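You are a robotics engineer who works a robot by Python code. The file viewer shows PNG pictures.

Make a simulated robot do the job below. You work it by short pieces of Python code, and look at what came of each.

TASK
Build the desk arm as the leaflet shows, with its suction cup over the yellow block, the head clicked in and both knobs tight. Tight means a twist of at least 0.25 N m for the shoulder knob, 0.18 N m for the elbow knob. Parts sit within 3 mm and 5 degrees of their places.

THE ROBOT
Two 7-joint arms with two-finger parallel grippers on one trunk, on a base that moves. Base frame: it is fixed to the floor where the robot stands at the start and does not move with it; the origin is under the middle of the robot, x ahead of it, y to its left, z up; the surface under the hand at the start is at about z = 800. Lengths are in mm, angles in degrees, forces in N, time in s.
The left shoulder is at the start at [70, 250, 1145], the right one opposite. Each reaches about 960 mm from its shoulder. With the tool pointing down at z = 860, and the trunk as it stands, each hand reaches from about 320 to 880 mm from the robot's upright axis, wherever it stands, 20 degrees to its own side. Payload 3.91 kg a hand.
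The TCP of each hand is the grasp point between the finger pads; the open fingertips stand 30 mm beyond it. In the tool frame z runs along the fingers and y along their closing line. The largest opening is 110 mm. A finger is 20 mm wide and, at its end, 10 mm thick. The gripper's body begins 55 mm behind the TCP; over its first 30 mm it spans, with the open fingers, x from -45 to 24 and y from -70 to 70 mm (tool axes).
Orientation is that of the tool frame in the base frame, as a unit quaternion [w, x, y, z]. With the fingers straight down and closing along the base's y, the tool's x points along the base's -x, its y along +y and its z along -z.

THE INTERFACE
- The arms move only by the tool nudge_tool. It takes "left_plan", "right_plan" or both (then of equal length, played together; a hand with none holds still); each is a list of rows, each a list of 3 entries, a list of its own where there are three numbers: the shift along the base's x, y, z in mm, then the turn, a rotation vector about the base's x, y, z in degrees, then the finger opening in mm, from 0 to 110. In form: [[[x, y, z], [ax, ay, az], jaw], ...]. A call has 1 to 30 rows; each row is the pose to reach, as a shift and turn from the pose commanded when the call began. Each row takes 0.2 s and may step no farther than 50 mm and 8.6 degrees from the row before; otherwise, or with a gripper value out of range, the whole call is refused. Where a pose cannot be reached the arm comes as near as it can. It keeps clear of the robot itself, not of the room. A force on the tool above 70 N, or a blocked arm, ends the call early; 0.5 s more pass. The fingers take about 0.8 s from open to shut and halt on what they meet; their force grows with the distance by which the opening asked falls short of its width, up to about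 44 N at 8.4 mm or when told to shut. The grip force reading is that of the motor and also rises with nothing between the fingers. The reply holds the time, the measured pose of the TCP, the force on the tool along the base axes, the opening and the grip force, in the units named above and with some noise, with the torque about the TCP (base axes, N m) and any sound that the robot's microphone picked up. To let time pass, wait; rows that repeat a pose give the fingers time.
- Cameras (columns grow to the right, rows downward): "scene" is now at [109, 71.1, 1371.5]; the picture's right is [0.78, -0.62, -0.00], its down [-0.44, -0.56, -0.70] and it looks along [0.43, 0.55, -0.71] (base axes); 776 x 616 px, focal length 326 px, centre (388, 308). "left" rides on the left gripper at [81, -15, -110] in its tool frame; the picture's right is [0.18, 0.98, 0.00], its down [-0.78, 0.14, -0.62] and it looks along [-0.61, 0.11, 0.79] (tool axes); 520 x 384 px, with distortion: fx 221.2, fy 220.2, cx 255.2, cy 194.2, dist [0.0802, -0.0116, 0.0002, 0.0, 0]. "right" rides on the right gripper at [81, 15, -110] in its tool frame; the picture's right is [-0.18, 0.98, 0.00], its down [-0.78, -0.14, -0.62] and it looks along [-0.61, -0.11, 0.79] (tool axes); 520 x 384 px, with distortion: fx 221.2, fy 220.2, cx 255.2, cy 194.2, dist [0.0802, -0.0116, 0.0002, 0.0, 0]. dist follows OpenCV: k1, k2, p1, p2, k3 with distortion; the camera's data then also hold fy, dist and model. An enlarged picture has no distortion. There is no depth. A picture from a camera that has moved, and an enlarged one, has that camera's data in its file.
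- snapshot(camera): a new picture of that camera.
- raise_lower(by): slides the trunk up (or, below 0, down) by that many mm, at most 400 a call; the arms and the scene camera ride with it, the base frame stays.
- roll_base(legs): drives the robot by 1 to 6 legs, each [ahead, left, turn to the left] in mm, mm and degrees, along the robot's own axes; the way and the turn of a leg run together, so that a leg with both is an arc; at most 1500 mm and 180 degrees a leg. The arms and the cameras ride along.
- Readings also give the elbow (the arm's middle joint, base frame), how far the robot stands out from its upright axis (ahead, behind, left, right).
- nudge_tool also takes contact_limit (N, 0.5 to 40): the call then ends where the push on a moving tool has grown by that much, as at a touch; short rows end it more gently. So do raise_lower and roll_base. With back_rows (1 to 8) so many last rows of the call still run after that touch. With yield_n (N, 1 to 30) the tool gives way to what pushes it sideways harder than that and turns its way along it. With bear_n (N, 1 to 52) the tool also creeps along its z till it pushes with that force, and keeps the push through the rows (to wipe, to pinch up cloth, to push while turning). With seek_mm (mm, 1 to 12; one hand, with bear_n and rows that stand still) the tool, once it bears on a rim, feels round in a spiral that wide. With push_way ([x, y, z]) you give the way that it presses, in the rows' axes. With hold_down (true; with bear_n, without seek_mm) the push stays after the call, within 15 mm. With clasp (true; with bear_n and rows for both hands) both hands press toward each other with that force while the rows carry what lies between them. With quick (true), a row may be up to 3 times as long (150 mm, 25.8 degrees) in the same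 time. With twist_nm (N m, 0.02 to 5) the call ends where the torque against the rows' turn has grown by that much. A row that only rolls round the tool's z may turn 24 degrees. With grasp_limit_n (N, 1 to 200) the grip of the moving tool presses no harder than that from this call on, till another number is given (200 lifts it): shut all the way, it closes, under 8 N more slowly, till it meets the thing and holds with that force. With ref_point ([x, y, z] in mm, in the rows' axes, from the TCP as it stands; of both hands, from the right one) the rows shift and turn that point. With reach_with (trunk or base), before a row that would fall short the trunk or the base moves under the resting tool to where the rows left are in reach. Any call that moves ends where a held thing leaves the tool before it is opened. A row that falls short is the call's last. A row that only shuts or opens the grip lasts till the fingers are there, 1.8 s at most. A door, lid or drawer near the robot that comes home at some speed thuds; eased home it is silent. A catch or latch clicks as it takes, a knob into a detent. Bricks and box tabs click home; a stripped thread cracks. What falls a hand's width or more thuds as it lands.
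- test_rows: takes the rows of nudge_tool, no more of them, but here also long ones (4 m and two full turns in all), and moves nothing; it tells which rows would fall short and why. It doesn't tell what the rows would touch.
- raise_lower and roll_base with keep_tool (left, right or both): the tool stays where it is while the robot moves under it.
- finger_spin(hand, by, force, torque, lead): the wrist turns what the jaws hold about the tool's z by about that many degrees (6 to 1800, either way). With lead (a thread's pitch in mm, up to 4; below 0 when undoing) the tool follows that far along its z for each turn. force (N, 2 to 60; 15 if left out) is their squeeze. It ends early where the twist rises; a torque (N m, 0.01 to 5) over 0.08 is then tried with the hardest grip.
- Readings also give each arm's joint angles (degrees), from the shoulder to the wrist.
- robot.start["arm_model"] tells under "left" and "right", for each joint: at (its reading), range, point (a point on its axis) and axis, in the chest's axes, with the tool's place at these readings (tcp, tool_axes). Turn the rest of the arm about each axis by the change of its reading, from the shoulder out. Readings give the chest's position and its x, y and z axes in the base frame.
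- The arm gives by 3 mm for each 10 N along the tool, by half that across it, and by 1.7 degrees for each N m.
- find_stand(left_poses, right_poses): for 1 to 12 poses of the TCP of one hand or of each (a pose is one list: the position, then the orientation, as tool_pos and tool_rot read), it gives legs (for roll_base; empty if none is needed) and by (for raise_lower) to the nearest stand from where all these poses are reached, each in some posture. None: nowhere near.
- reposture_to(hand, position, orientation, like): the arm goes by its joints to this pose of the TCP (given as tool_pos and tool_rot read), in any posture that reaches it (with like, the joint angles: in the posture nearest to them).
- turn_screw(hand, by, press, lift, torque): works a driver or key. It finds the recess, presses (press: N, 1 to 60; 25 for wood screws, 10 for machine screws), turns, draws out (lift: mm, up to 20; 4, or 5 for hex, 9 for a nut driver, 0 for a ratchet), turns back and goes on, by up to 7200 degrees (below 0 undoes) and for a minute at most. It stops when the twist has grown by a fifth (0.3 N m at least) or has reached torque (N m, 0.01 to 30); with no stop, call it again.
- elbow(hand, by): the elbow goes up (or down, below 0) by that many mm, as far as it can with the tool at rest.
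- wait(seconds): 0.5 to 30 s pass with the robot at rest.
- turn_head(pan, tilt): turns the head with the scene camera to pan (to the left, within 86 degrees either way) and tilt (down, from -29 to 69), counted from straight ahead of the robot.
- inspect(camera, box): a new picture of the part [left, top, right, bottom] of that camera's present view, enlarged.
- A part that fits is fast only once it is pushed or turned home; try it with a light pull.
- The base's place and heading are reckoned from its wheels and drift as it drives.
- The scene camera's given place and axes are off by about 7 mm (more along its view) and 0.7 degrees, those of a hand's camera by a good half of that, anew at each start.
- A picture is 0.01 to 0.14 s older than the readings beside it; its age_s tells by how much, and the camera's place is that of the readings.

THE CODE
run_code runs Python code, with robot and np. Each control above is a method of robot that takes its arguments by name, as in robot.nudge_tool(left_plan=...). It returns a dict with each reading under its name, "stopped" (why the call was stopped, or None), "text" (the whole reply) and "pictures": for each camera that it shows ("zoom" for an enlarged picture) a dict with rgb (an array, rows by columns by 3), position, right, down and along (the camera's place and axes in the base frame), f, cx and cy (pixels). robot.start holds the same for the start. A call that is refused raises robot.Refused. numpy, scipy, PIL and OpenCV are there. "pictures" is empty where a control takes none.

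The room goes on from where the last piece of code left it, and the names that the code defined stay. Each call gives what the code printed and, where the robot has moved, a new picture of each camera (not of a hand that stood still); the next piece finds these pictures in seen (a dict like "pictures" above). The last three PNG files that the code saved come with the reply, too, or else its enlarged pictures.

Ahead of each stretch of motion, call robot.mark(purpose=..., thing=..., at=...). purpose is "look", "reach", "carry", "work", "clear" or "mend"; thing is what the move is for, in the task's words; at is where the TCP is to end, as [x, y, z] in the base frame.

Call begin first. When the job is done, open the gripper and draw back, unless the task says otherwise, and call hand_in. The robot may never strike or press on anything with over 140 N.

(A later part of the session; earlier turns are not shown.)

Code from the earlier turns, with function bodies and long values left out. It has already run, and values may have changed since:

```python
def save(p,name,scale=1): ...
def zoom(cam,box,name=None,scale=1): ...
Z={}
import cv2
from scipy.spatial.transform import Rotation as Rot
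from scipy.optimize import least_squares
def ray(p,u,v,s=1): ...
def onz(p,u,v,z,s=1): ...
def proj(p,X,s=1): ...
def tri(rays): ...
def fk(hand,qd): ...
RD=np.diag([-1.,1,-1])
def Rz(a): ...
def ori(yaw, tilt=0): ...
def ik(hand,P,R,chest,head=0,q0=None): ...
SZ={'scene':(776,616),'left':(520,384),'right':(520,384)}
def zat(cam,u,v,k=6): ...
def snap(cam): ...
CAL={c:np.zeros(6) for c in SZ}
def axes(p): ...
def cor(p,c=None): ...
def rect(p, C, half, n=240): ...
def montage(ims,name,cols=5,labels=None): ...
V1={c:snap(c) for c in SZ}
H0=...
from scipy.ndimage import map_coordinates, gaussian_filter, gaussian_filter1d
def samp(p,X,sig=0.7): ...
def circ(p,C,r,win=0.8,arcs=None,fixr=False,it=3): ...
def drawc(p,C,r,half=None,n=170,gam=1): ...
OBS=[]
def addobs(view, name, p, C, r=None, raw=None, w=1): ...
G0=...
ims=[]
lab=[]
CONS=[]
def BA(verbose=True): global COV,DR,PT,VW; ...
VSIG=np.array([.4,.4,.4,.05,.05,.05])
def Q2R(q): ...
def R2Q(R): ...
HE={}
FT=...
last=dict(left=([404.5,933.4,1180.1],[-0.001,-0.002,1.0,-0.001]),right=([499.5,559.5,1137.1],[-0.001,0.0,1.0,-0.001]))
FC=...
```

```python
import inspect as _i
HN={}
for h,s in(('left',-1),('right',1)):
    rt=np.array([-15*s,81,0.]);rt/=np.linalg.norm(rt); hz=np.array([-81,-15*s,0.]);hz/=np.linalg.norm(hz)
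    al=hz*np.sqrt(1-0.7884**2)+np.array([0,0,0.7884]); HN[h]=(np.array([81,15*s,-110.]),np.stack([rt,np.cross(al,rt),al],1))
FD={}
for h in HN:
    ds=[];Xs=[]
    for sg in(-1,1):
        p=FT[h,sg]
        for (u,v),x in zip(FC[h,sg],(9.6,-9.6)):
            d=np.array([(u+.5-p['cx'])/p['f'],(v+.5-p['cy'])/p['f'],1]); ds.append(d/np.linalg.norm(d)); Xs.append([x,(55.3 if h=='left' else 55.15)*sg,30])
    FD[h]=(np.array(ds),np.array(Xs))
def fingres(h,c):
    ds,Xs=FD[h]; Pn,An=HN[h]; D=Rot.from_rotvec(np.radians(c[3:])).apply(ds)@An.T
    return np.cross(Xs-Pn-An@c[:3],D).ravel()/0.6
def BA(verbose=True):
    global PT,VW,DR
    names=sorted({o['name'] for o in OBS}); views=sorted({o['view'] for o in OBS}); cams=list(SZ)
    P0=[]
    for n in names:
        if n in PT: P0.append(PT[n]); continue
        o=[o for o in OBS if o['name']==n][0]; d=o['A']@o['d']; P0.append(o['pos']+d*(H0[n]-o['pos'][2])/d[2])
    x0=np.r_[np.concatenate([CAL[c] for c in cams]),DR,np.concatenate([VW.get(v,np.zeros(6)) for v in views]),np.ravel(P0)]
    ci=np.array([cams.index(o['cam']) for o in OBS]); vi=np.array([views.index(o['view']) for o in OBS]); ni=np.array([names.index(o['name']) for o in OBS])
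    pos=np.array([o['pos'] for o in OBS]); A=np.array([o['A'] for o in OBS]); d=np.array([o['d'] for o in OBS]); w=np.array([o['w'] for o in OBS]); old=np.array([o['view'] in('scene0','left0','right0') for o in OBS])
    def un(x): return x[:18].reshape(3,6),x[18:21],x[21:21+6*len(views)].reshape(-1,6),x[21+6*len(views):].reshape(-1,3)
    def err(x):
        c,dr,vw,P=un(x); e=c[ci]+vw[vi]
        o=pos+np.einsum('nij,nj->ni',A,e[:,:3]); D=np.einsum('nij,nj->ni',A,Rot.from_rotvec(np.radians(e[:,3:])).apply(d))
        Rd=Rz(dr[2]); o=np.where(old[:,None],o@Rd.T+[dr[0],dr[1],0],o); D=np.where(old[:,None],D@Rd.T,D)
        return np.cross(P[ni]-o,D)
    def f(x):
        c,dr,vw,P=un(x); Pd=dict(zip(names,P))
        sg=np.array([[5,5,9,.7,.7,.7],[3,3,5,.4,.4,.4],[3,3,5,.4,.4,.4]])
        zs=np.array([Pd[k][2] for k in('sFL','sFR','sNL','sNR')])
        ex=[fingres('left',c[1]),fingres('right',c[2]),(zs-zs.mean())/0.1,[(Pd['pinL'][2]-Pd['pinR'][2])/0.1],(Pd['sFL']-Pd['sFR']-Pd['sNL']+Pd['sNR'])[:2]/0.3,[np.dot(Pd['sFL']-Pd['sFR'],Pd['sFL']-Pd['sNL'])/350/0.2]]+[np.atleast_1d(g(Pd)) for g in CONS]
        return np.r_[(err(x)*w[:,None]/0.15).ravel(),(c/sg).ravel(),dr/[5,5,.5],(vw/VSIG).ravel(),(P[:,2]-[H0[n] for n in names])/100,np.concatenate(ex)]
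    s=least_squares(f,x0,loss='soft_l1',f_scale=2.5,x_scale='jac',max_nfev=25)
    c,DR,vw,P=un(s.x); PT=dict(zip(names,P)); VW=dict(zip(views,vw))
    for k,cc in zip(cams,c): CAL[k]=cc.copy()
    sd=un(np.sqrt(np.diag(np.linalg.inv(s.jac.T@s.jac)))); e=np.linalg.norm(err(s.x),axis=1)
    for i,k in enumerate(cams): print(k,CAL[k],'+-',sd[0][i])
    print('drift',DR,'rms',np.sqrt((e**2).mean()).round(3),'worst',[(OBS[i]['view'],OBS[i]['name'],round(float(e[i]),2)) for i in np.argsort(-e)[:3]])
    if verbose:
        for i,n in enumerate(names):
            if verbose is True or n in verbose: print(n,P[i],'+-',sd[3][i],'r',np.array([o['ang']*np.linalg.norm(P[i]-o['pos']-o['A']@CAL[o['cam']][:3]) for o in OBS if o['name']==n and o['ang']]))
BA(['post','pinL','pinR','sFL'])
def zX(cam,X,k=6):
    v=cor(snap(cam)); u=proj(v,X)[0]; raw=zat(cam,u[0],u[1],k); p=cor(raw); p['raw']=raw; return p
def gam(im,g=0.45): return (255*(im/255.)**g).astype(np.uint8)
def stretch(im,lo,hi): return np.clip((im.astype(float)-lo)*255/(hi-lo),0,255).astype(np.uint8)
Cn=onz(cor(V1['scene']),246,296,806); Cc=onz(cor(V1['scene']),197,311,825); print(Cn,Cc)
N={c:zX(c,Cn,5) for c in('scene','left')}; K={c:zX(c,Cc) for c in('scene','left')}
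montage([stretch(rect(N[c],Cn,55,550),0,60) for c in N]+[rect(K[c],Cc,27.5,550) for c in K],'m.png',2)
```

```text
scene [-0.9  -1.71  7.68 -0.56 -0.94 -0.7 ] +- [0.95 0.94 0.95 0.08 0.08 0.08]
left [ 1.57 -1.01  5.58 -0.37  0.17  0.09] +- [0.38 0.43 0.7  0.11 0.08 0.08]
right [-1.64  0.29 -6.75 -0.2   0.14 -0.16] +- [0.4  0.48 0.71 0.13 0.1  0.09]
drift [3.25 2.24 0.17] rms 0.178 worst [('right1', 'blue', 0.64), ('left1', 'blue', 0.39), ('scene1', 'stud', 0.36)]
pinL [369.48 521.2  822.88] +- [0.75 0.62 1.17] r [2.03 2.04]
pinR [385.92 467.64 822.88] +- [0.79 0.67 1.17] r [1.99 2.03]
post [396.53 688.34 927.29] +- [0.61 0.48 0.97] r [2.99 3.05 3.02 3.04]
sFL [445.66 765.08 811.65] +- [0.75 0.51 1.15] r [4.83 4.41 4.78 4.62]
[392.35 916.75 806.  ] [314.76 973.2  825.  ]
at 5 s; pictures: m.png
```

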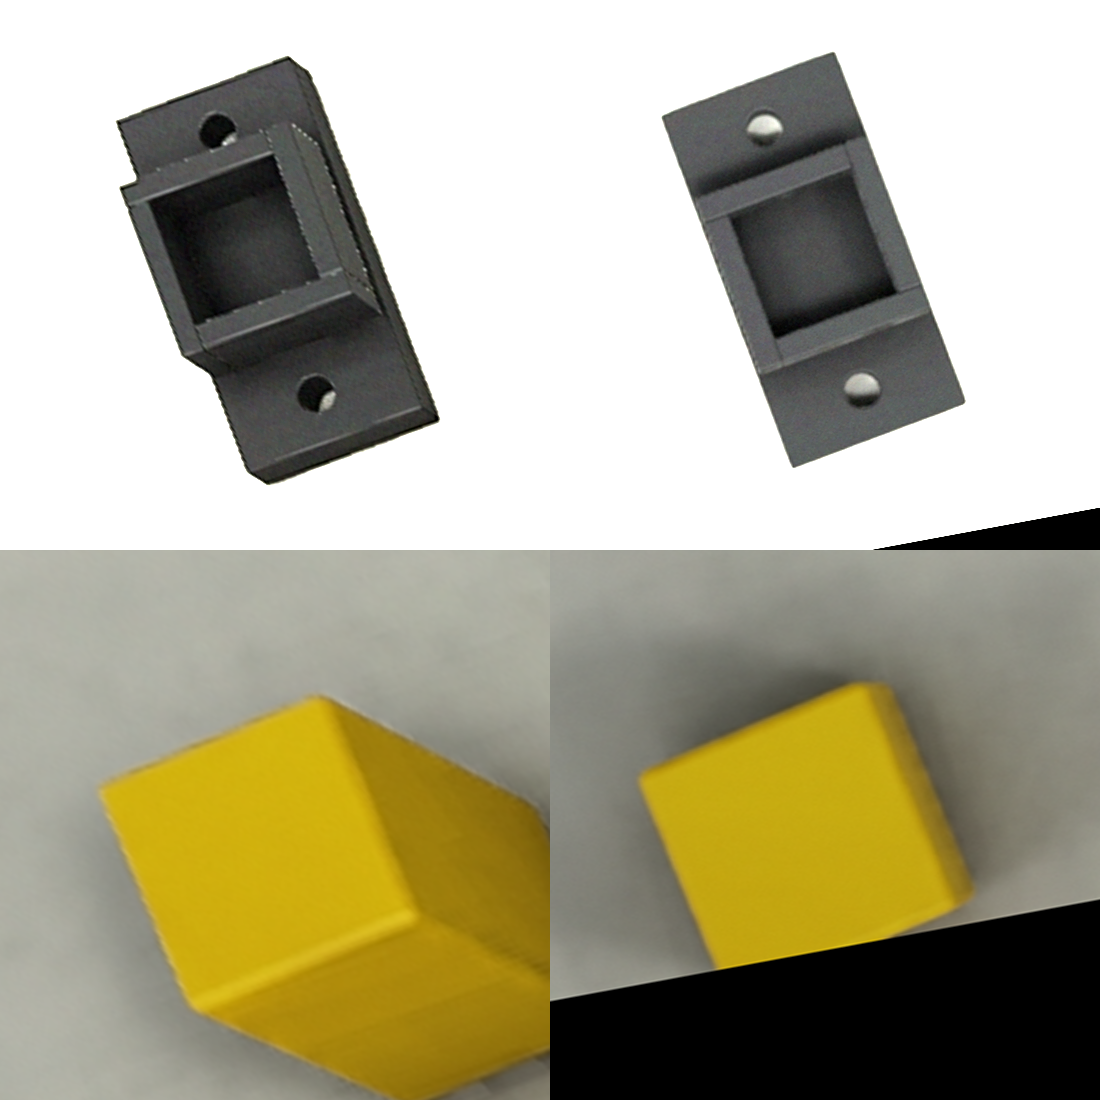

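```python
def rp(C,half,n,u,v):
    k=2*half/n; return np.array(C)+np.array([-(v-(n-1)/2)*k,-(u-(n-1)/2)*k,0])
def rayX(p,X): d=np.array(X)-p['position']; return np.array(p['position']),d/np.linalg.norm(d)
def ang(d): return float(np.degrees(np.arctan2(d[1],d[0])))
hs=[]
for nm,a,b in (('nestF',(217,131),(215,127)),('nestN',(316,393),(312,390))):
    rs=[]
    for c,uv in(('scene',a),('left',b)):
        X=rp(Cn,55,550,*uv); rs.append(rayX(N[c],X))
    X,e=tri(rs); print(nm,X,e); hs.append(X)
print((hs[0]+hs[1])/2,ang(hs[0]-hs[1]),np.linalg.norm(hs[0]-hs[1]))
cs=np.array([tri([rayX(N['scene'],rp(Cn,55,550,*a)),rayX(N['left'],rp(Cn,55,550,*b))])[0] for a,b in zip([(150,202),(272,155),(319,277),(197,324)],[(180,216),(302,170),(347,292),(226,338)])])
print(cs,cs.mean(0),ang(cs[0]+cs[1]-cs[2]-cs[3]))
print('foot',tri([rayX(N['scene'],rp(Cn,55,550,440,420)),rayX(N['left'],rp(Cn,55,550,415,402))]))
ks=np.array([tri([rayX(K['scene'],rp(Cc,27.5,550,*a)),rayX(K['left'],rp(Cc,27.5,550,*b))])[0] for a,b in zip([(99,240),(322,142),(416,366)],[(87,227),(310,129),(405,354)])])
print(ks,(ks[0]+ks[2])/2,ang(ks[1]-ks[2]),np.linalg.norm(ks[1]-ks[2]))
print('pins',(PT['pinL']+PT['pinR'])/2,ang(PT['pinL']-PT['pinR']),ang(PT['sFL']-PT['sFR']))
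CH=np.array([-63,445,1144.])
for h,P,y,t in[('left',[392,917,832],20,0),('left',[378,494,845],-73,0),('left',[378,494,845],107,0),('right',[400,130,1050],0,0),('right',[411,271,870],0,0)]:
    q,e,el=ik(h,P,ori(y,t),CH); print(h,P,y,np.round(q),round(e,1),el)
```

```text
nestF [421.77 928.78 805.25] [0.25222490446479423, 0.2522249044646735]
nestN [369.28 909.26 804.94] [0.06629927998993847, 0.06629927998991357]
[395.52 919.02 805.1 ] 20.40338222657046 55.999514678721496
[[402.7  935.51 813.11]
 [411.84 911.42 813.17]
 [387.93 902.51 812.74]
 [378.71 926.44 812.87]] [395.3  918.97 812.97] 20.588460878279523
foot (array([367.09, 888.4 , 799.43]), [0.35904967095273466, 0.3590496709526651])
[[319.27 992.37 823.18]
 [329.1  969.98 823.21]
 [306.54 960.42 823.35]] [312.9  976.4  823.27] 22.962856475403925 24.504533518116073
pins [377.7  494.42 822.88] 107.06648505045067 107.00500453634754
left [392, 917, 832] 20 [ 55.  81. -71. 112.  79. -78.  51.] 0.0 [  72.18 1084.9  1105.11]
left [378, 494, 845] -73 [  84.   27. -102.  117.   79.  -79.   18.] 0.0 [ 365.77  857.36 1107.1 ]
left [378, 494, 845] 107 [  38.   20.  -52.  116.   48. -115.  172.] 32.8 [250.3  813.57 854.55]
right [400, 130, 1050] 0 [ 111.   65.  -99.  121.  -77.   95. -124.] 0.0 [ 175.99 -163.19 1206.24]
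right [411, 271, 870] 0 [  88.   45. -101.  119.  -98.   80. -105.] 0.0 [ 299.85  -75.67 1129.06]
at 5 s; pictures: none, as the robot has not moved
```

```python
from scipy.spatial.transform import Slerp
def toolcam(p,h):
    Pn,An=HN[h]; R=axes(p)@An.T; return np.array(p['position'])-R@Pn,R
CMD={h:list(toolcam(V1[h],h))+[110.] for h in HN}
def ypr(R):
    return Rot.from_matrix(R@RD.T).as_euler('ZYX',degrees=True)
def dense(h,wps,blend=40):
    P0,R0_,J0=CMD[h]; Ps=[np.array(P0,float)];Rs=[R0_];Js=[J0]
    for w in wps:
        Ps.append(np.array(w[0],float)); Rs.append(Rs[-1] if len(w)<2 or w[1] is None else w[1]); Js.append(Js[-1] if len(w)<3 or w[2] is None else w[2])
    L=[max(np.linalg.norm(Ps[i+1]-Ps[i]),5.6*np.degrees(Rot.from_matrix(Rs[i+1]@Rs[i].T).magnitude()),1e-3) for i in range(len(wps))]
    S=np.r_[0,np.cumsum(L)]; sl=Slerp(S,Rot.from_matrix(np.array(Rs))); Ps=np.array(Ps)
    lin=lambda s:np.array([np.interp(s,S,Ps[:,k]) for k in range(3)])
    def at(s):
        s=min(max(s,0),S[-1]); P=lin(s)
        for i in range(1,len(S)-1):
            b=min(blend,L[i-1]/2,L[i]/2)
            if abs(s-S[i])<b:
                t=(s-S[i]+b)/(2*b); P=(1-t)**2*lin(S[i]-b)+2*t*(1-t)*Ps[i]+t*t*lin(S[i]+b)
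        return P,sl(s).as_matrix(),float(np.interp(s,S,Js))
    return at,S[-1]
def prof(n):
    v=np.minimum(1,np.minimum(np.arange(1,n+1),np.arange(n,0,-1))/2.5); return np.cumsum(v)/v.sum()
def plan(left=None,right=None,v=44,blend=40,nmin=2):
    D={h:dense(h,w,blend) for h,w in(('left',left),('right',right)) if w}
    Lm=max(d[1] for d in D.values()); n=nmin
    while np.diff(np.r_[0,prof(n)]).max()*Lm>v: n+=1
    out={};end={}
    for h,(at,L) in D.items():
        rows=[]
        for s in prof(n):
            P,R,J=at(s*L); rows.append([np.round(P-CMD[h][0],3).tolist(),np.round(np.degrees(Rot.from_matrix(R@CMD[h][1].T).as_rotvec()),3).tolist(),round(J,1)])
        out[h+'_plan']=rows; end[h]=list(at(L))
    return out,end
def show(r,hs):
    for h in hs:
        s='%s pos %s ypr %s F %s M %s w %.1f g %.1f'%(h,np.array(r[h+'_tool_pos']),ypr(Q2R(r[h+'_tool_rot'])),np.array(r[h+'_contact_force']),np.array(r[h+'_moment']),r[h+'_width'],r[h+'_grasp_force'])
        if h in r['pictures']:
            P,R=toolcam(r['pictures'][h],h); s+='\n   bycam %s %s'%(P,ypr(R))
        print(s,' cmd',CMD[h][0],ypr(CMD[h][1]),'q',np.round(r[h+'_joint angles']))
    known=('time','left_','right_','trunk t','robot x','stands','chest','head pan')
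    print('t',r['time'],'stopped:',r['stopped'],[l for l in r['text'].split('\n') if not l.startswith(known)])
def sync(r,h):
    P,R=toolcam(r['pictures'][h] if h in r['pictures'] else snap(h),h); CMD[h][0]=P;CMD[h][1]=R
def go(left=None,right=None,v=44,blend=40,nmin=2,hold=0,test=True,**kw):
    global LAST
    pl,end=plan(left,right,v,blend,nmin)
    for k in pl: pl[k]+= [pl[k][-1]]*hold
    if test:
        t=robot.test_rows(**pl)['text']
        if OKTXT is None or OKTXT not in t: print('TEST:',t); 
        if OKTXT is None or OKTXT not in t: raise RuntimeError('not moved')
    r=robot.nudge_tool(**pl,**kw); LAST=r
    for h in end:
        CMD[h]=end[h]
        if r['stopped'] or 'bear_n' in kw or 'yield_n' in kw: sync(r,h)
    show(r,end); return r
OKTXT=None
NEST=np.array([395.4,919.0]); 
pl,end=plan(left=[([*NEST,880],ori(20.5),60)],right=[([440,300,1100],),([425,200,1010],ori(0),75)])
print(len(pl['left_plan'])); t=robot.test_rows(**pl); print(t['text'],t.keys())
```

```text
11
every row is in reach dict_keys(['stopped', 'text', 'every row is in reach', 'pictures'])
at 5 s; pictures: scene
```

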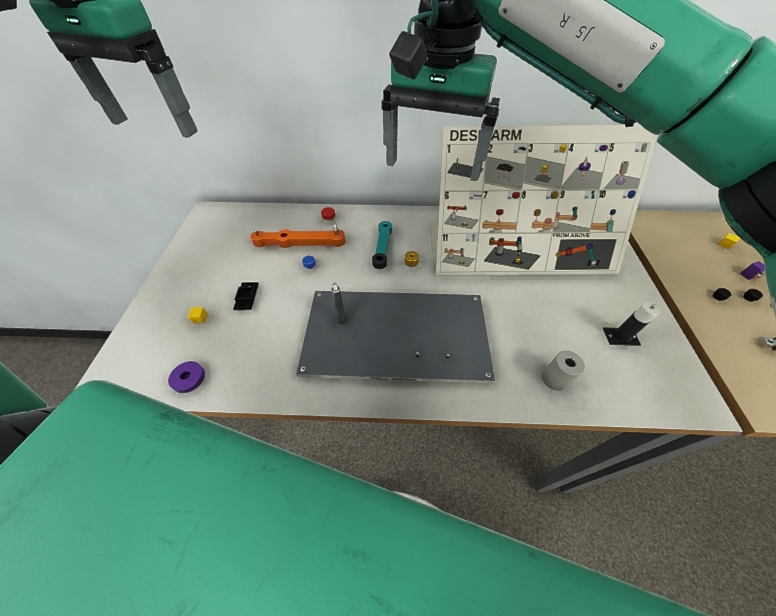

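```python
OKTXT='every row is in reach'
robot.mark(purpose='reach',thing='black block holder (step 2)',at=[395.4,919,880])
r=go(left=[([*NEST,880],ori(20.5),60)],right=[([440,300,1100],),([425,200,1010],ori(0),75)])
print(r['chest position'],r['chest axes'],r['pictures']['scene']['position'])
RAD=dict(post=3.0,sFL=4.8,sFR=4.8,sNL=4.8,sNR=4.8,pinL=2.03,pinR=2.03,brass=16.7,ring=17.85,teal=17.95,orhole=21.75,blue=13,red=16.7,sleeve=9.4,stL=3.7,purple=9.4,head=13,nestF=3.6,nestN=3.6)
def cands(cam,names=None):
    v=cor(snap(cam)); W,H=SZ[cam]; out={}
    for n in names or PT:
        if (PT[n]-v['position'])@v['along']<20: continue
        x=(PT[n]-v['position']); 
        if np.hypot(x@v['right'],x@v['down'])/(x@v['along'])>1.6: continue
        u=proj(v,PT[n])[0]
        if 6<u[0]<W-6 and 6<u[1]<H-6: out[n]=np.round(u).astype(int).tolist()
    return out
for c in SZ: print(c,cands(c))
```

```text
left pos [394.6 917.8 881.2] ypr [20.73  0.09  0.13] F [-0.5 -0.6 -0.7] M [-0.03  0.    0.03] w 59.5 g 0.0  cmd [395.4 919.  880. ] [20.5  0.   0. ] q [  97.   83. -108.  114.   86.  -79.   52.]
right pos [ 420.1  200.1 1008.8] ypr [-0.11  0.11  0.23] F [0. 0. 1.] M [ 0.01 -0.02  0.  ] w 74.7 g 0.1  cmd [ 425.  200. 1010.] [-0.  0.  0.] q [  95.   56.  -87.  120.  -84.   95. -115.]
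t 8.4 stopped: None ["left joints allow a turn about the tool's z of: [220.0, -120.0]", "right joints allow a turn about the tool's z of: [290.0, -50.0]"]
Traceback (most recent call last):
  File "code18", line 5, in <module>
    print(r['chest position'],r['chest axes'],r['pictures']['scene']['position'])
                                              ~~~~~~~~~~~~~^^^^^^^^^
KeyError: 'scene'
at 8 s; pictures: scene, right, left
```

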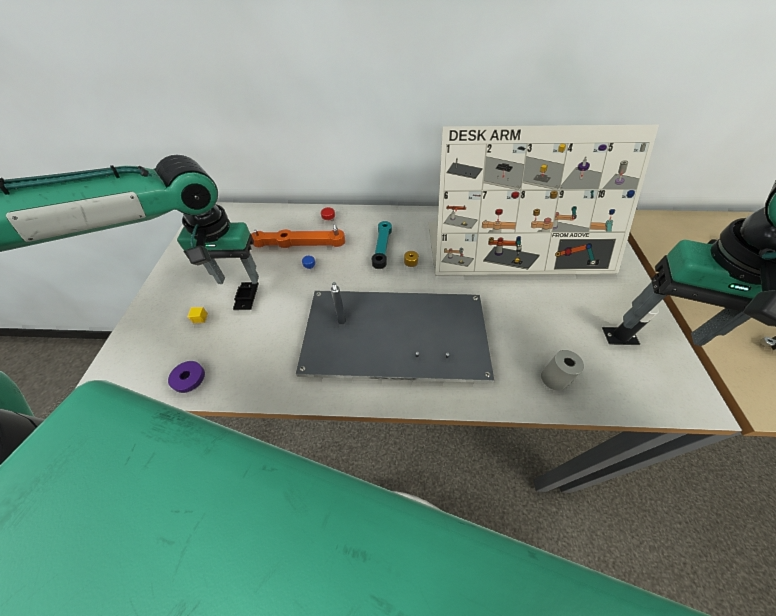

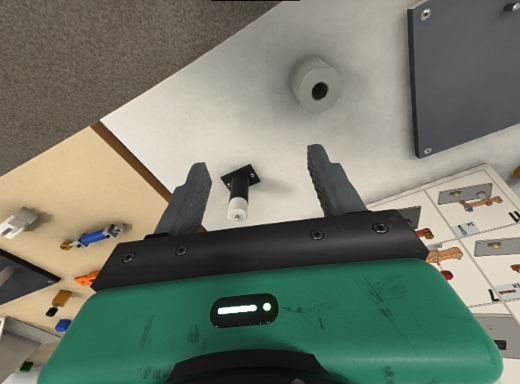

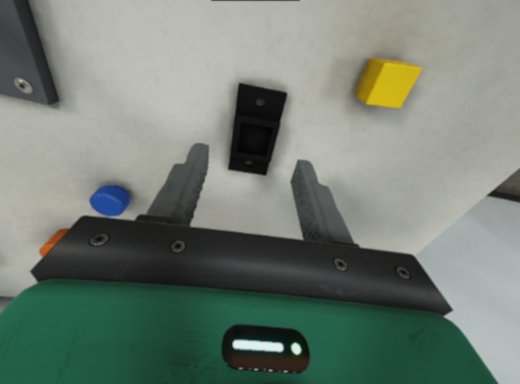

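```python
print(r['chest position'],r['chest axes'],r['robot x, y, heading'],seen['scene']['position'],seen['scene']['along'])
for h in HN: P,R=toolcam(snap(h),h); print(h,P,ypr(R))
RAD=dict(post=3.0,sFL=4.8,sFR=4.8,sNL=4.8,sNR=4.8,pinL=2.03,pinR=2.03,brass=16.7,ring=17.85,teal=17.95,orhole=21.75,blue=13,red=16.7,sleeve=9.4,stL=3.7,purple=9.4,head=13,nestF=3.6,nestN=3.6)
PT['nestF'],PT['nestN']=hs; H0['nestF']=H0['nestN']=805
def coarse(p,C,r,rng=3,st=0.25):
    a=np.radians(np.arange(0,360,7.5)); D=np.stack([np.cos(a),np.sin(a),0*a],1); g=np.arange(-rng,rng+.01,st)
    Cs=np.array(C)+np.stack(list(np.meshgrid(g,g))+[np.zeros((len(g),len(g)))],-1).reshape(-1,3)
    d=np.linalg.norm(samp(p,Cs[:,None]+D*(r+.3))-samp(p,Cs[:,None]+D*(r-.3)),axis=2)
    return Cs[np.sqrt(np.minimum(d,2.5)).mean(1).argmax()]
def measure(cam,view,names,ims,lab,rng=3,pics=None):
    for n in names:
        if pics is None:
            v=cor(snap(cam)); dist=(PT[n]-v['position'])@v['along']; k=min(6,SZ[cam][1]/(v['f']*(2*RAD[n]+8)*1.5/dist))
            p=zX(cam,PT[n],max(k,1.2))
        else: p=pics
        C,r1,q=circ(p,coarse(p,PT[n],RAD[n],min(rng,RAD[n]*1.2)),RAD[n],0.5)
        if q>0.5: addobs(view,n,p,C,r1,p['raw'],w=0.4 if n in('blue','red') else 1)
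        ims.append(drawc(p,C,r1,n=130,gam=0.6)); lab.append('%s %s %.1f'%(cam[0],n,q)); print(cam,n,(C-PT[n])[:2],round(r1,2),round(q,2))
ims=[];lab=[]
measure('scene','scene1',['nestN'],ims,lab,1,N['scene']); measure('left','left1',['nestN','nestF'],ims,lab,0.5,N['left'])
measure('left','left2',['sFL','blue','nestN','nestF'],ims,lab)
measure('right','right2',['sNR','sFR','sleeve','stL','head'],ims,lab)
measure('scene','scene2',['sNR','sFR','sNL','sFL','post','nestN'],ims,lab)
montage(ims,'m.png',9,lab)
BA(['post','pinL','pinR','sFL','nestN','nestF','sleeve','head']); print({k:v for k,v in VW.items()})
```

```text
[-63.5, 442.3, 1144.0] [[1.0, 0.0027, -0.0029], [-0.0027, 1.0, -0.0006], [0.0029, 0.0006, 1.0]] [-66.7, 441.7, 0.2] [  62.8  468.2 1361.6] [ 0.58  0.19 -0.79]
left [394.17 918.88 881.52] [20.6   0.02  0.2 ]
right [ 421.59  201.04 1010.32] [0.18 0.08 0.25]
scene nestN [-0.38  0.04] 3.62 0.69
left nestN [0.06 0.08] 3.41 0.86
left nestF [-0.46 -0.02] 3.25 0.89
left sFL [-2.87  1.24] 4.81 1.0
left blue [-2.97  1.46] 12.76 0.78
left nestN [-2.2   1.35] 3.79 0.89
left nestF [-2.39  1.29] 3.69 1.0
right sNR [-1.62  2.24] 4.82 1.0
right sFR [-1.23  2.16] 4.83 0.97
right sleeve [-1.59  1.74] 9.59 0.98
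right stL [-1.62  1.44] 3.68 1.0
right head [-1.49  1.38] 12.96 0.92
scene sNR [-0.15  0.07] 4.8 0.94
scene sFR [-0.24  0.11] 4.82 0.95
scene sNL [-0.26  0.03] 4.82 0.97
scene sFL [-0.45  0.07] 4.8 0.92
scene post [-0.14  0.11] 2.98 0.85
scene nestN [-0.26  0.16] 3.59 0.78
scene [-1.43 -2.36  7.19 -0.67 -0.97 -0.63] +- [0.73 0.73 0.74 0.06 0.06 0.06]
left [ 1.38 -0.47  5.27 -0.21  0.17  0.11] +- [0.35 0.39 0.66 0.08 0.07 0.06]
right [-1.62  0.54 -6.75 -0.06  0.11 -0.17] +- [0.36 0.42 0.68 0.09 0.07 0.06]
drift [2.63 3.15 0.16] rms 0.167 worst [('left1', 'blue', 0.57), ('right1', 'blue', 0.56), ('left1', 'sFL', 0.42)]
head [549.49 150.82 894.72] +- [0.73 0.6  0.81] r [13.02 13.   12.96]
nestF [419.66 929.17 806.7 ] +- [0.64 0.5  1.01] r [3.24 3.67]
nestN [367.88 909.86 805.43] +- [0.59 0.48 0.84] r [3.62 3.41 3.79 3.59]
pinL [367.72 521.83 823.63] +- [0.53 0.42 0.8 ] r [2.03 2.04]
pinR [384.1  468.32 823.63] +- [0.55 0.42 0.8 ] r [1.99 2.03]
post [395.13 688.78 927.9 ] +- [0.47 0.37 0.71] r [2.98 3.04 3.02 3.04 2.98]
sFL [443.91 765.43 812.18] +- [0.54 0.4  0.75] r [4.82 4.4  4.77 4.62 4.82 4.79]
sleeve [410.78 272.47 865.59] +- [0.59 0.49 0.76] r [9.27 9.4  9.43 9.57]
{'left0': array([-0.11, -0.05, -0.01, -0.02, -0.02,  0.03]), 'left1': array([ 0.54, -0.05, -0.08,  0.02,  0.03,  0.01]), 'left2': array([-0.7 ,  0.55,  0.03, -0.02, -0.02, -0.04]), 'right0': array([ 0.24, -0.17, -0.13,  0.03,  0.03,  0.01]), 'right1': array([-0.17, -0.74, -0.45,  0.05, -0.01,  0.02]), 'right2': array([-0.34,  0.18,  0.48, -0.05, -0.02, -0.03]), 'scene0': array([ 0.25, -0.05, -0.02,  0.01, -0.02,  0.01]), 'scene1': array([-0.2 , -0.08,  0.02, -0.01,  0.01, -0.01]), 'scene2': array([-0.06,  0.11,  0.  , -0.  ,  0.01, -0.  ])}
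at 8 s; pictures: m.png
```

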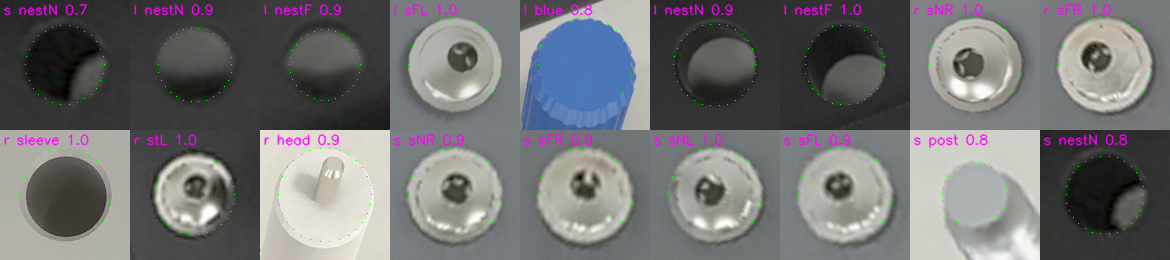

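```python
VSIG=np.array([.7,.7,.7,.08,.08,.08])
OBS[:]=[o for o in OBS if not(o['view']=='left1' and o['name'] in('nestF','sFL','blue'))]
CONS.append(lambda P:(P['nestF'][2]-P['nestN'][2])/0.1)
BA(['nestN','nestF','pinL','pinR','post'])
def locview(h,view):
    o=[o for o in OBS if o['view']==view][0]; e=VW[view]
    A=o['A']@Rot.from_rotvec(np.radians(e[3:])).as_matrix(); Pn,An=HN[h]; R=A@An.T
    return o['pos']+o['A']@e[:3]-R@Pn,R
P,R=locview('left','left2'); print(P,ypr(R)); CMD['left'][:2]=P,R
P,R=locview('right','right2'); print(P,ypr(R)); CMD['right'][:2]=P,R
NEST=((PT['nestF']+PT['nestN'])/2)[:2]; ya=ang(PT['nestF']-PT['nestN']); print(NEST,ya)
def grip(h,jaw,**kw):
    global LAST
    r=robot.nudge_tool(**{h+'_plan':[[[0,0,0],[0,0,0],jaw]]},**kw); CMD[h][2]=jaw; LAST=r; show(r,[h]); return r
robot.mark(purpose='reach',thing='black block holder (step 2)',at=[*NEST,832.5])
r=go(left=[([*NEST,832.5],ori(ya),54)],v=22,test=False)
r=grip('left',0,grasp_limit_n=25)
```

```text
scene [-1.35 -2.08  7.28 -0.63 -0.96 -0.65] +- [0.96 0.91 0.93 0.08 0.08 0.08]
left [ 1.42 -0.69  5.51 -0.25  0.17  0.09] +- [0.4  0.43 0.71 0.11 0.09 0.08]
right [-1.6   0.46 -6.7  -0.14  0.13 -0.18] +- [0.4  0.45 0.74 0.11 0.09 0.08]
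drift [2.67 2.92 0.17] rms 0.124 worst [('scene1', 'stud', 0.37), ('right1', 'blue', 0.35), ('scene1', 'red', 0.26)]
nestF [420.52 929.43 805.34] +- [0.84 0.71 1.01] r [3.7]
nestN [368.11 909.81 805.34] +- [0.73 0.65 1.01] r [3.62 3.41 3.79 3.59]
pinL [368.09 521.8  823.4 ] +- [0.64 0.54 0.93] r [2.03 2.04]
pinR [384.49 468.27 823.39] +- [0.67 0.55 0.93] r [1.99 2.03]
post [395.37 688.77 927.77] +- [0.58 0.49 0.82] r [2.98 3.04 3.02 3.04 2.98]
[395.22 918.4  881.81] [20.64 -0.    0.15]
[ 422.1   200.42 1009.91] [0.2  0.05 0.21]
[394.31 919.62] 20.52862358651691
left pos [392.8 920.7 832.2] ypr [20.73  0.23  0.04] F [-0.8 -0.1  0.4] M [-0.01 -0.01 -0.02] w 53.3 g 0.0  cmd [394.31 919.62 832.5 ] [20.53  0.    0.  ] q [  95.   81. -114.  112.   83.  -72.   52.]
t 9.9 stopped: None ["left joints allow a turn about the tool's z of: [220.0, -120.0]"]
left pos [392.9 920.9 832.6] ypr [20.87  0.11  0.02] F [ 0.   0.4 -0.4] M [-0.01  0.   -0.02] w 37.0 g 21.4  cmd [394.31 919.62 832.5 ] [20.53  0.    0.  ] q [  95.   81. -114.  112.   83.  -72.   52.]
t 11.2 stopped: None ["left joints allow a turn about the tool's z of: [220.0, -120.0]"]
at 11 s; pictures: scene, left
```

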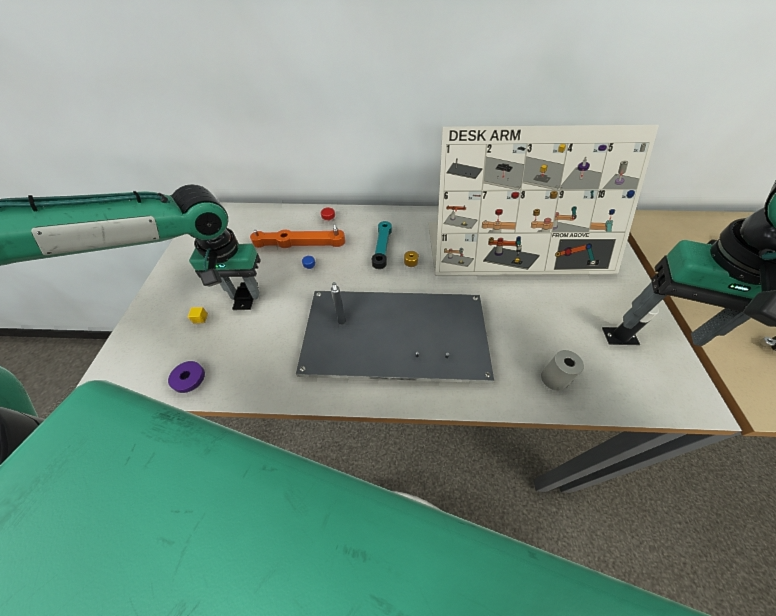

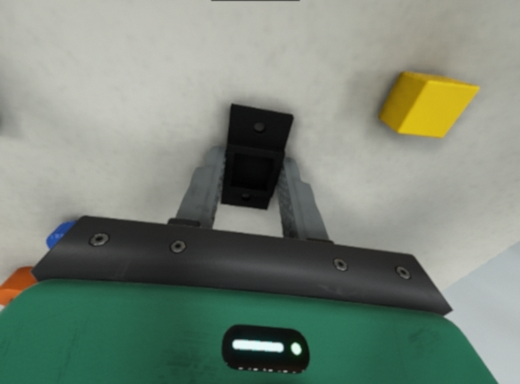

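```python
def intool(p,X):
    P,R=toolcam(p['raw'],p['cam']); return R.T@(np.array(X)-P)
def fromtool(p,x):
    P,R=toolcam(p.get('raw',p),p['cam']); return P+R@np.array(x)
HOLE={}
for n in('nestN','nestF'):
    p=zX('left',PT[n]); C,r1,q=circ(p,coarse(p,PT[n],3.6),3.6,.5); HOLE[n]=intool(p,C); print(n,C,r1,q,HOLE[n])
BLK=((PT['pinL']+PT['pinR'])/2)[:2]; yb=ang(PT['pinR']-PT['pinL']); print(BLK,yb)
off=ori(yb)@((HOLE['nestN']+HOLE['nestF'])/2); print(off)
T=BLK-off[:2]
robot.mark(purpose='carry',thing='black block holder (step 2)',at=[*T,844])
r=go(left=[([*NEST,900],),([390,800,1005],ori(-10)),([380,590,1005],ori(-60)),([*T,920],ori(yb)),([*T,862],)],blend=60)
A=zX('left',[*BLK,830],3); B=zX('scene',[*BLK,830],6)
montage([gam(cv2.resize(A['rgb'],None,fx=1.6,fy=1.6,interpolation=cv2.INTER_CUBIC),.55),gam(B['rgb'][:,100:680],.55)],'m.png',2)
```

```text
nestN [367.46 911.35 805.34] 3.656641231183577 0.875 [27.42 -0.41 26.86]
nestF [419.43 931.42 805.34] 3.7251426293760455 0.8666666666666667 [-28.29   0.09  26.73]
[376.29 495.04] -72.9632412303499
[ -0.03  -0.46 -26.79]
left pos [374.  497.  860.7] ypr [-73.01  -0.09   0.07] F [ 0.4  0.9 -0.3] M [ 0.01 -0.01 -0.02] w 36.9 g 26.5  cmd [376.31 495.5  862.  ] [-72.96   0.     0.  ] q [  93.   26. -108.  119.   84.  -74.   20.]
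t 15.8 stopped: None ["left joints allow a turn about the tool's z of: [190.0, -150.0]"]
at 16 s; pictures: scene, left, m.png
```

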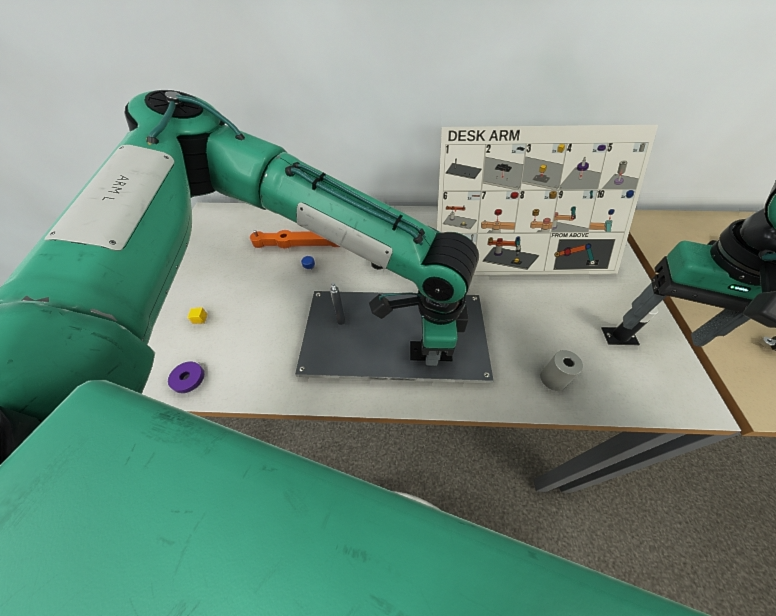

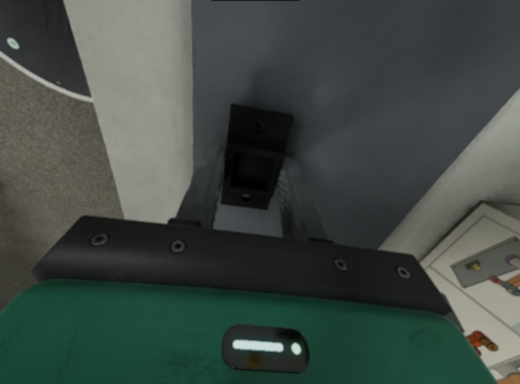

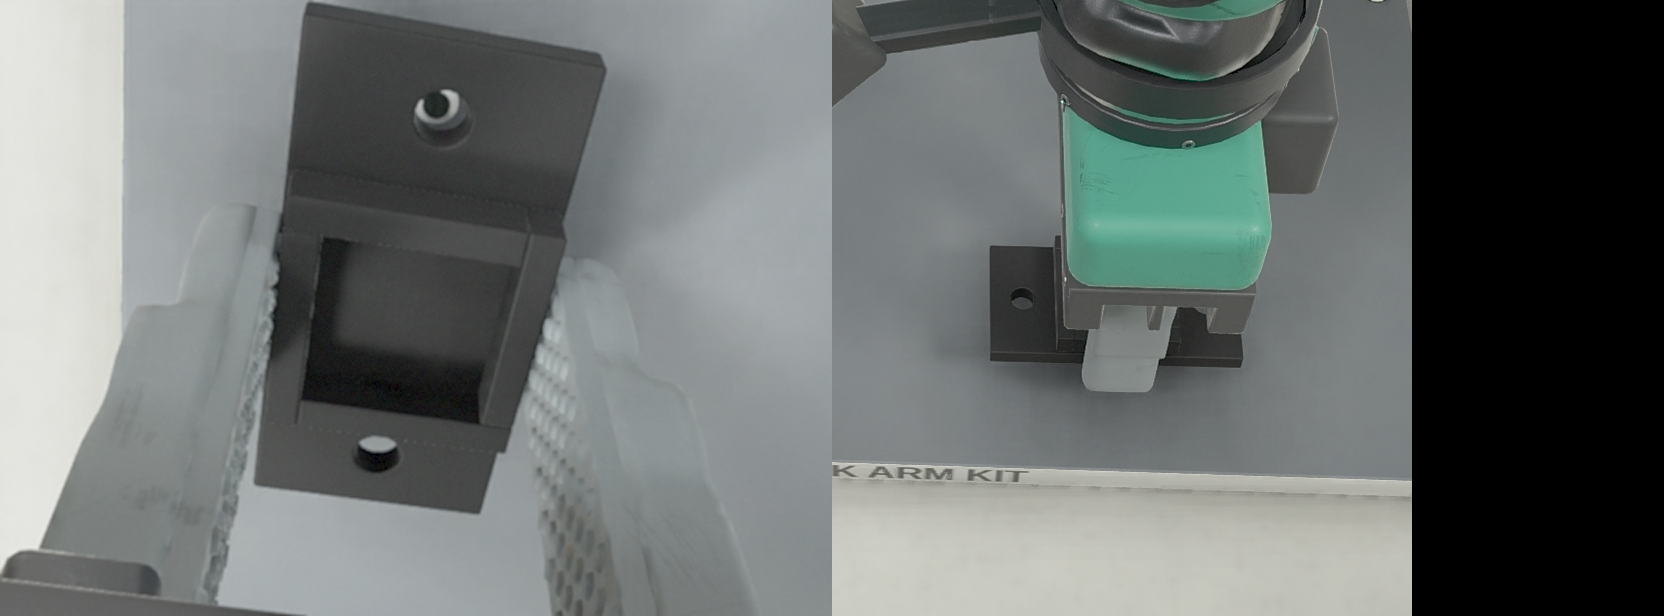

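```python
def line(p,A,B,win=1.5,n=60):
    A=np.array(A,float);B=np.array(B,float); d=(B-A)/np.linalg.norm(B-A); nr=np.array([-d[1],d[0],0]); t=np.linspace(0,np.linalg.norm(B-A),n); s=np.linspace(-win,win,81)
    I=samp(p,A+t[:,None,None]*d+s[None,:,None]*nr); g=np.linalg.norm(gaussian_filter1d(I,2,axis=1,order=1,mode='nearest'),axis=2)
    e=s[g.argmax(1)]; o=least_squares(lambda x:x[0]+x[1]*(t-t.mean())-e,[np.median(e),0],loss='cauchy',f_scale=.1)
    return (A+B)/2+o.x[0]*nr,ang(d)+np.degrees(o.x[1]),round(float(o.x[0]),2),float(np.mean(np.abs(o.fun)<.15))
p=zX('left',PT['pinL']); P,R=toolcam(p['raw'],'left'); print(P,ypr(R))
hN=fromtool(p,HOLE['nestN']); hF=fromtool(p,HOLE['nestF']); print(hN,hF,ang(hF-hN))
C0=onz(A,436/1.6,103/1.6,823.4); C,r1,q=circ(p,C0,2.0,.4); print('pin',C,r1,q)
C2,r2,q2=circ(p,hN,3.65,.5); print('hole',C2,r2,q2)
U=np.array([np.cos(np.radians(17.03)),np.sin(np.radians(17.03)),0]); Vv=np.array([-U[1],U[0],0])
W=zX('left',[*BLK,830],2)
e0=np.r_[BLK,811.5]+U*((PT['sNL']-np.r_[BLK,0])@U-10)
print('plate edge',line(W,e0-30*Vv,e0+60*Vv,3))
m=(hN+hF)/2
print('nest end',line(A,m+38*Vv-16*U,m+38*Vv+16*U,1.2),line(A,m-38*Vv-16*U,m-38*Vv+16*U,1.2))
Cs,rs,qs=circ(B,coarse(B,hN,3.6),3.6,.5); print('scene hole',Cs,rs,qs,PT['pinL'])
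montage([drawc(p,C,r1,gam=.5,n=260),drawc(p,C2,r2,gam=.5,n=260),drawc(B,Cs,rs,gam=.5,n=260)],'m.png')
```

```text
[373.84 496.83 861.06] [-73.25  -0.12  -0.02]
[365.56 522.91 834.14] [382.09 469.72 834.4 ] -72.73980486490325
pin [366.02 520.62 823.4 ] 1.8985086610605688 0.9333333333333333
hole [365.63 522.96 834.14] 3.6659115844853023 0.9833333333333333
plate edge (array([327.43, 495.76, 811.5 ]), np.float64(107.06674331571276), 2.79, 0.9833333333333333)
nest end (array([362.57, 533.07, 834.27]), np.float64(13.991175168655813), 0.44, 0.4166666666666667) (array([384.88, 460.22, 834.27]), np.float64(17.332168367292216), 0.25, 1.0)
scene hole [367.95 524.35 834.14] 3.6879127559477896 0.9666666666666667 [368.09 521.8  823.4 ]
at 16 s; pictures: m.png
```

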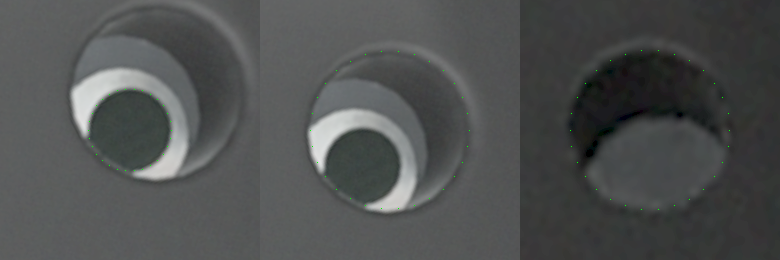

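```python
def rel(h,d,dyaw=0,jaw=None): return (CMD[h][0]+np.array(d,float),Rz(dyaw)@CMD[h][1],jaw)
robot.mark(purpose='carry',thing='black block holder (step 2)',at=[*T,844])
r=go(left=[rel('left',[.3,-2.4,-2],-.2),rel('left',[.3,-2.4,-19.5],-.2)],v=3,blend=1,test=False,contact_limit=6)
A=zX('left',[*BLK,820],3); B=zX('scene',[*BLK,820],6)
print(toolcam(A['raw'],'left')[0])
montage([gam(A['rgb'],.55),gam(B['rgb'][120:505,150:630],.55)],'m.png',2)
```

```text
left pos [374.9 495.  843.3] ypr [-73.01  -0.02   0.16] F [-0.7 -0.4  1. ] M [-0.08 -0.04  0.  ] w 36.9 g 26.3  cmd [376.61 493.1  842.5 ] [-73.16   0.     0.  ] q [  91.   26. -109.  118.   82.  -73.   20.]
t 17.9 stopped: None ["left joints allow a turn about the tool's z of: [190.0, -150.0]"]
[374.25 494.86 844.28]
at 18 s; pictures: scene, left, m.png
```

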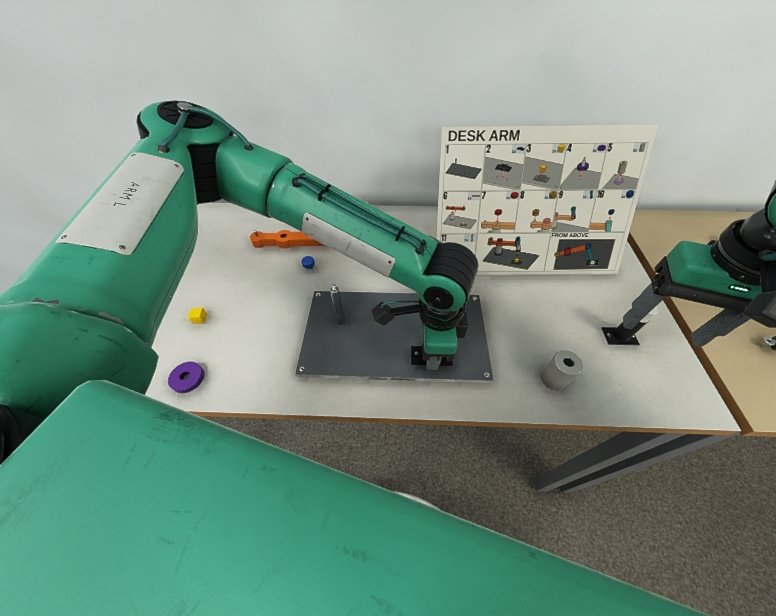

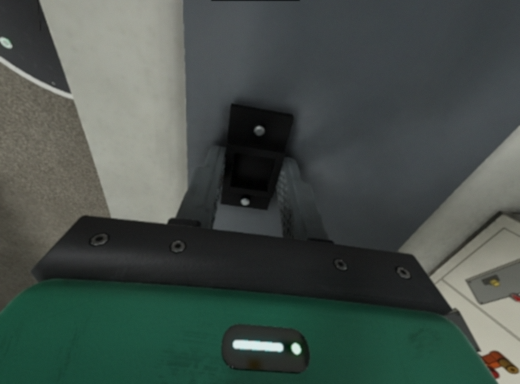

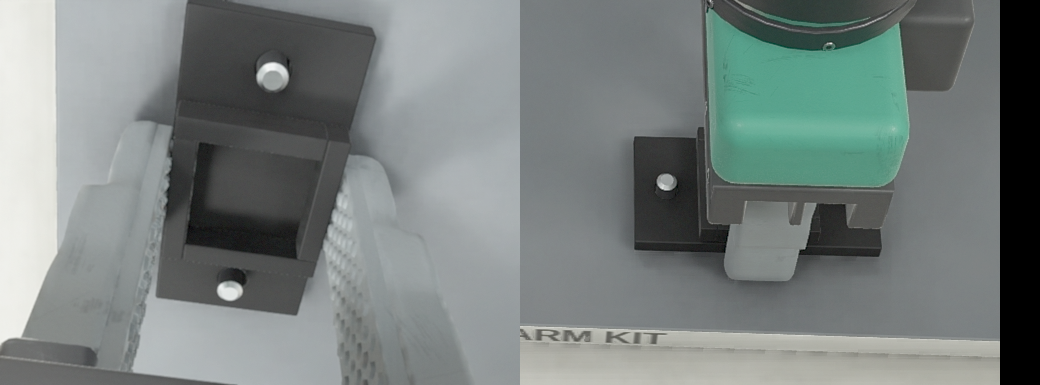

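```python
ims=[];lab=[]
measure('left','left3',['pinL','pinR'],ims,lab)
Ks=cor(K['scene']['raw']);Kl=cor(K['left']['raw'])
CUBE=np.array([311.9,977.0])
robot.mark(purpose='clear',thing='black block holder (step 2)',at=[*T,900])
r=grip('left',50)
robot.mark(purpose='reach',thing='yellow block (step 3)',at=[*CUBE,841])
r=go(left=[rel('left',[0,0,75]),([375,590,1000],ori(-55)),([345,810,1000],ori(0)),([*CUBE,925],ori(23)),([*CUBE,841],)],blend=60)
A=zX('left',[*CUBE,820],3); print(toolcam(A['raw'],'left')[0])
montage([rect(A,np.r_[CUBE,824],25,400)]+ims,'m.png',3)
```

```text
left pinL [-2.46 -0.91] 2.02 0.99
left pinR [-2.41 -1.06] 2.12 0.89
left pos [373.8 495.  843.7] ypr [-73.01   0.07   0.09] F [-0.5  0.8  0.2] M [0.01 0.01 0.01] w 50.0 g 0.1  cmd [376.61 493.1  842.5 ] [-73.16   0.     0.  ] q [  91.   26. -109.  118.   82.  -73.   20.]
t 18.4 stopped: None ["left joints allow a turn about the tool's z of: [190.0, -150.0]"]
left pos [310.  978.  841.5] ypr [23.07  0.14 -0.09] F [-0.1 -0.9  0.7] M [0.   0.03 0.01] w 50.0 g 0.1  cmd [311.9 977.  841. ] [23.  0.  0.] q [ 100.   98. -117.  118.   80.  -75.   45.]
t 23.6 stopped: None ["left joints allow a turn about the tool's z of: [210.0, -120.0]"]
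[310.8  977.65 841.32]
at 24 s; pictures: scene, left, m.png
```

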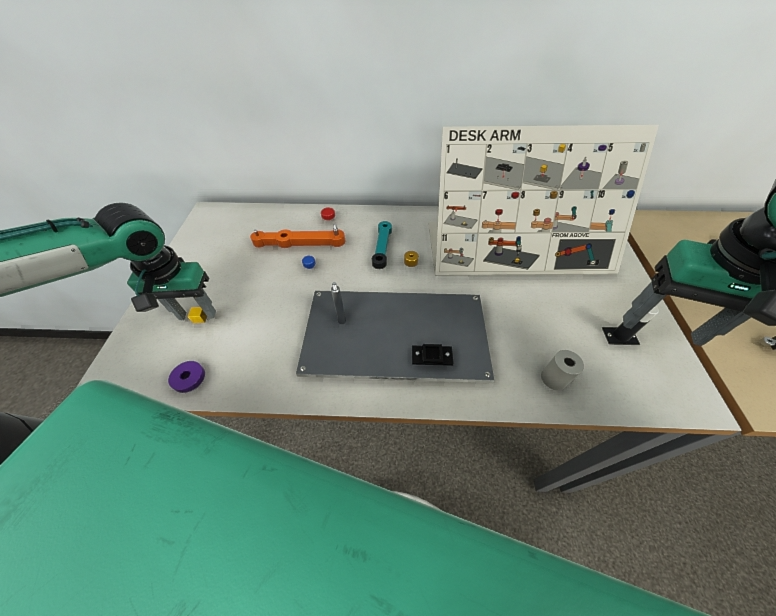

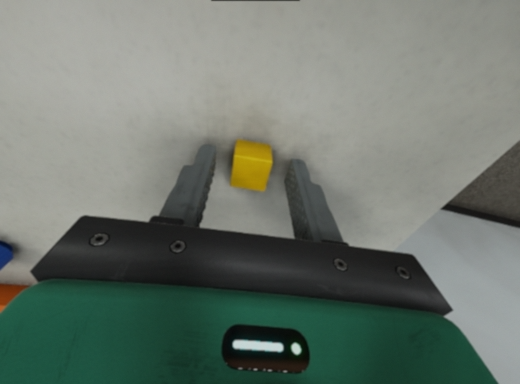

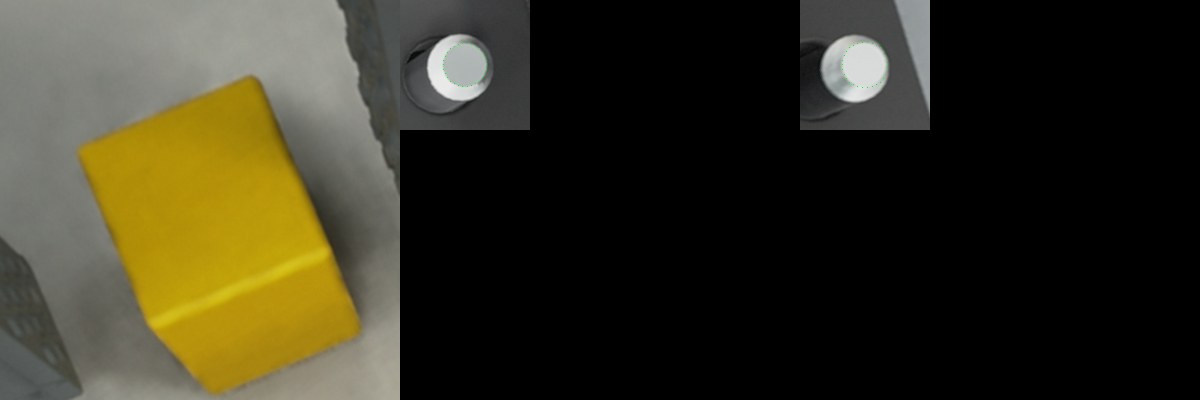

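```python
def square(p,C,yaw,half,win=1.2):
    u=np.array([np.cos(np.radians(yaw)),np.sin(np.radians(yaw)),0]); v=np.array([-u[1],u[0],0]); C=np.array(C,float); o=[]
    for a,b in((u,v),(-u,v),(v,u),(-v,u)):
        m,an,_,q=line(p,C+a*half-b*half*.75,C+a*half+b*half*.75,win); o.append(((m-C)@a,(an-yaw+45)%90-45,q))
    o=np.array(o); return C+u*(o[0,0]-o[1,0])/2+v*(o[2,0]-o[3,0])/2,o.T
B=zX('scene',[*BLK,820]); print('pocket',square(B,[*BLK,824.7],17,12.9))
r=grip('left',0,grasp_limit_n=20)
A=zX('left',[*CUBE,820],4); P,R=toolcam(A['raw'],'left')
C,o=square(A,[P[0]+.4,P[1]+.2,824],23,12,1.5); print(C,o,intool(A,C)); CT=intool(A,C)
T=BLK-(ori(17)@CT)[:2]
robot.mark(purpose='carry',thing='yellow block (step 3)',at=[*T,858])
r=go(left=[([*CUBE,915],),([345,810,1005],ori(20)),([372,590,1005],ori(17)),([*T,935],),([*T,876],)],blend=60)
A=zX('left',[*BLK,835],3); B=zX('scene',[*BLK,840],6)
print(toolcam(A['raw'],'left')[0])
montage([gam(cv2.resize(A['rgb'],None,fx=1.3,fy=1.3,interpolation=cv2.INTER_CUBIC),.55),gam(B['rgb'][60:560,100:680],.55)],'m.png',2)
```

```text
pocket (array([377.  , 495.46, 824.7 ]), array([[13.93, 12.31, 12.77, 12.37],
       [ 0.1 ,  0.41,  0.25,  0.21],
       [ 1.  ,  0.82,  0.92,  0.92]]))
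left pos [309.8 977.7 841. ] ypr [22.96  0.04  0.36] F [-0.2 -0.9 -0.1] M [-0.03 -0.02  0.03] w 24.0 g 16.9  cmd [311.9 977.  841. ] [23.  0.  0.] q [ 100.   98. -117.  118.   80.  -75.   45.]
t 25.6 stopped: None ["left joints allow a turn about the tool's z of: [210.0, -120.0]"]
[309.84 978.65 824.  ] [[11.17 11.9  11.95 12.1 ]
 [-0.16 -0.26 -0.63  0.7 ]
 [ 1.    0.92  0.52  0.88]] [-0.11 -0.1  16.22]
left pos [374.8 495.7 876.7] ypr [17.14  0.13 -0.1 ] F [ 0.   0.6 -0.1] M [0.01 0.   0.01] w 24.0 g 17.3  cmd [376.16 495.1  876.  ] [17.  0.  0.] q [  96.   26. -109.  119.   86.  -73.  110.]
t 30.2 stopped: None ["left joints allow a turn about the tool's z of: [280.0, -60.0]"]
[376.12 494.26 876.44]
at 30 s; pictures: scene, left, m.png
```

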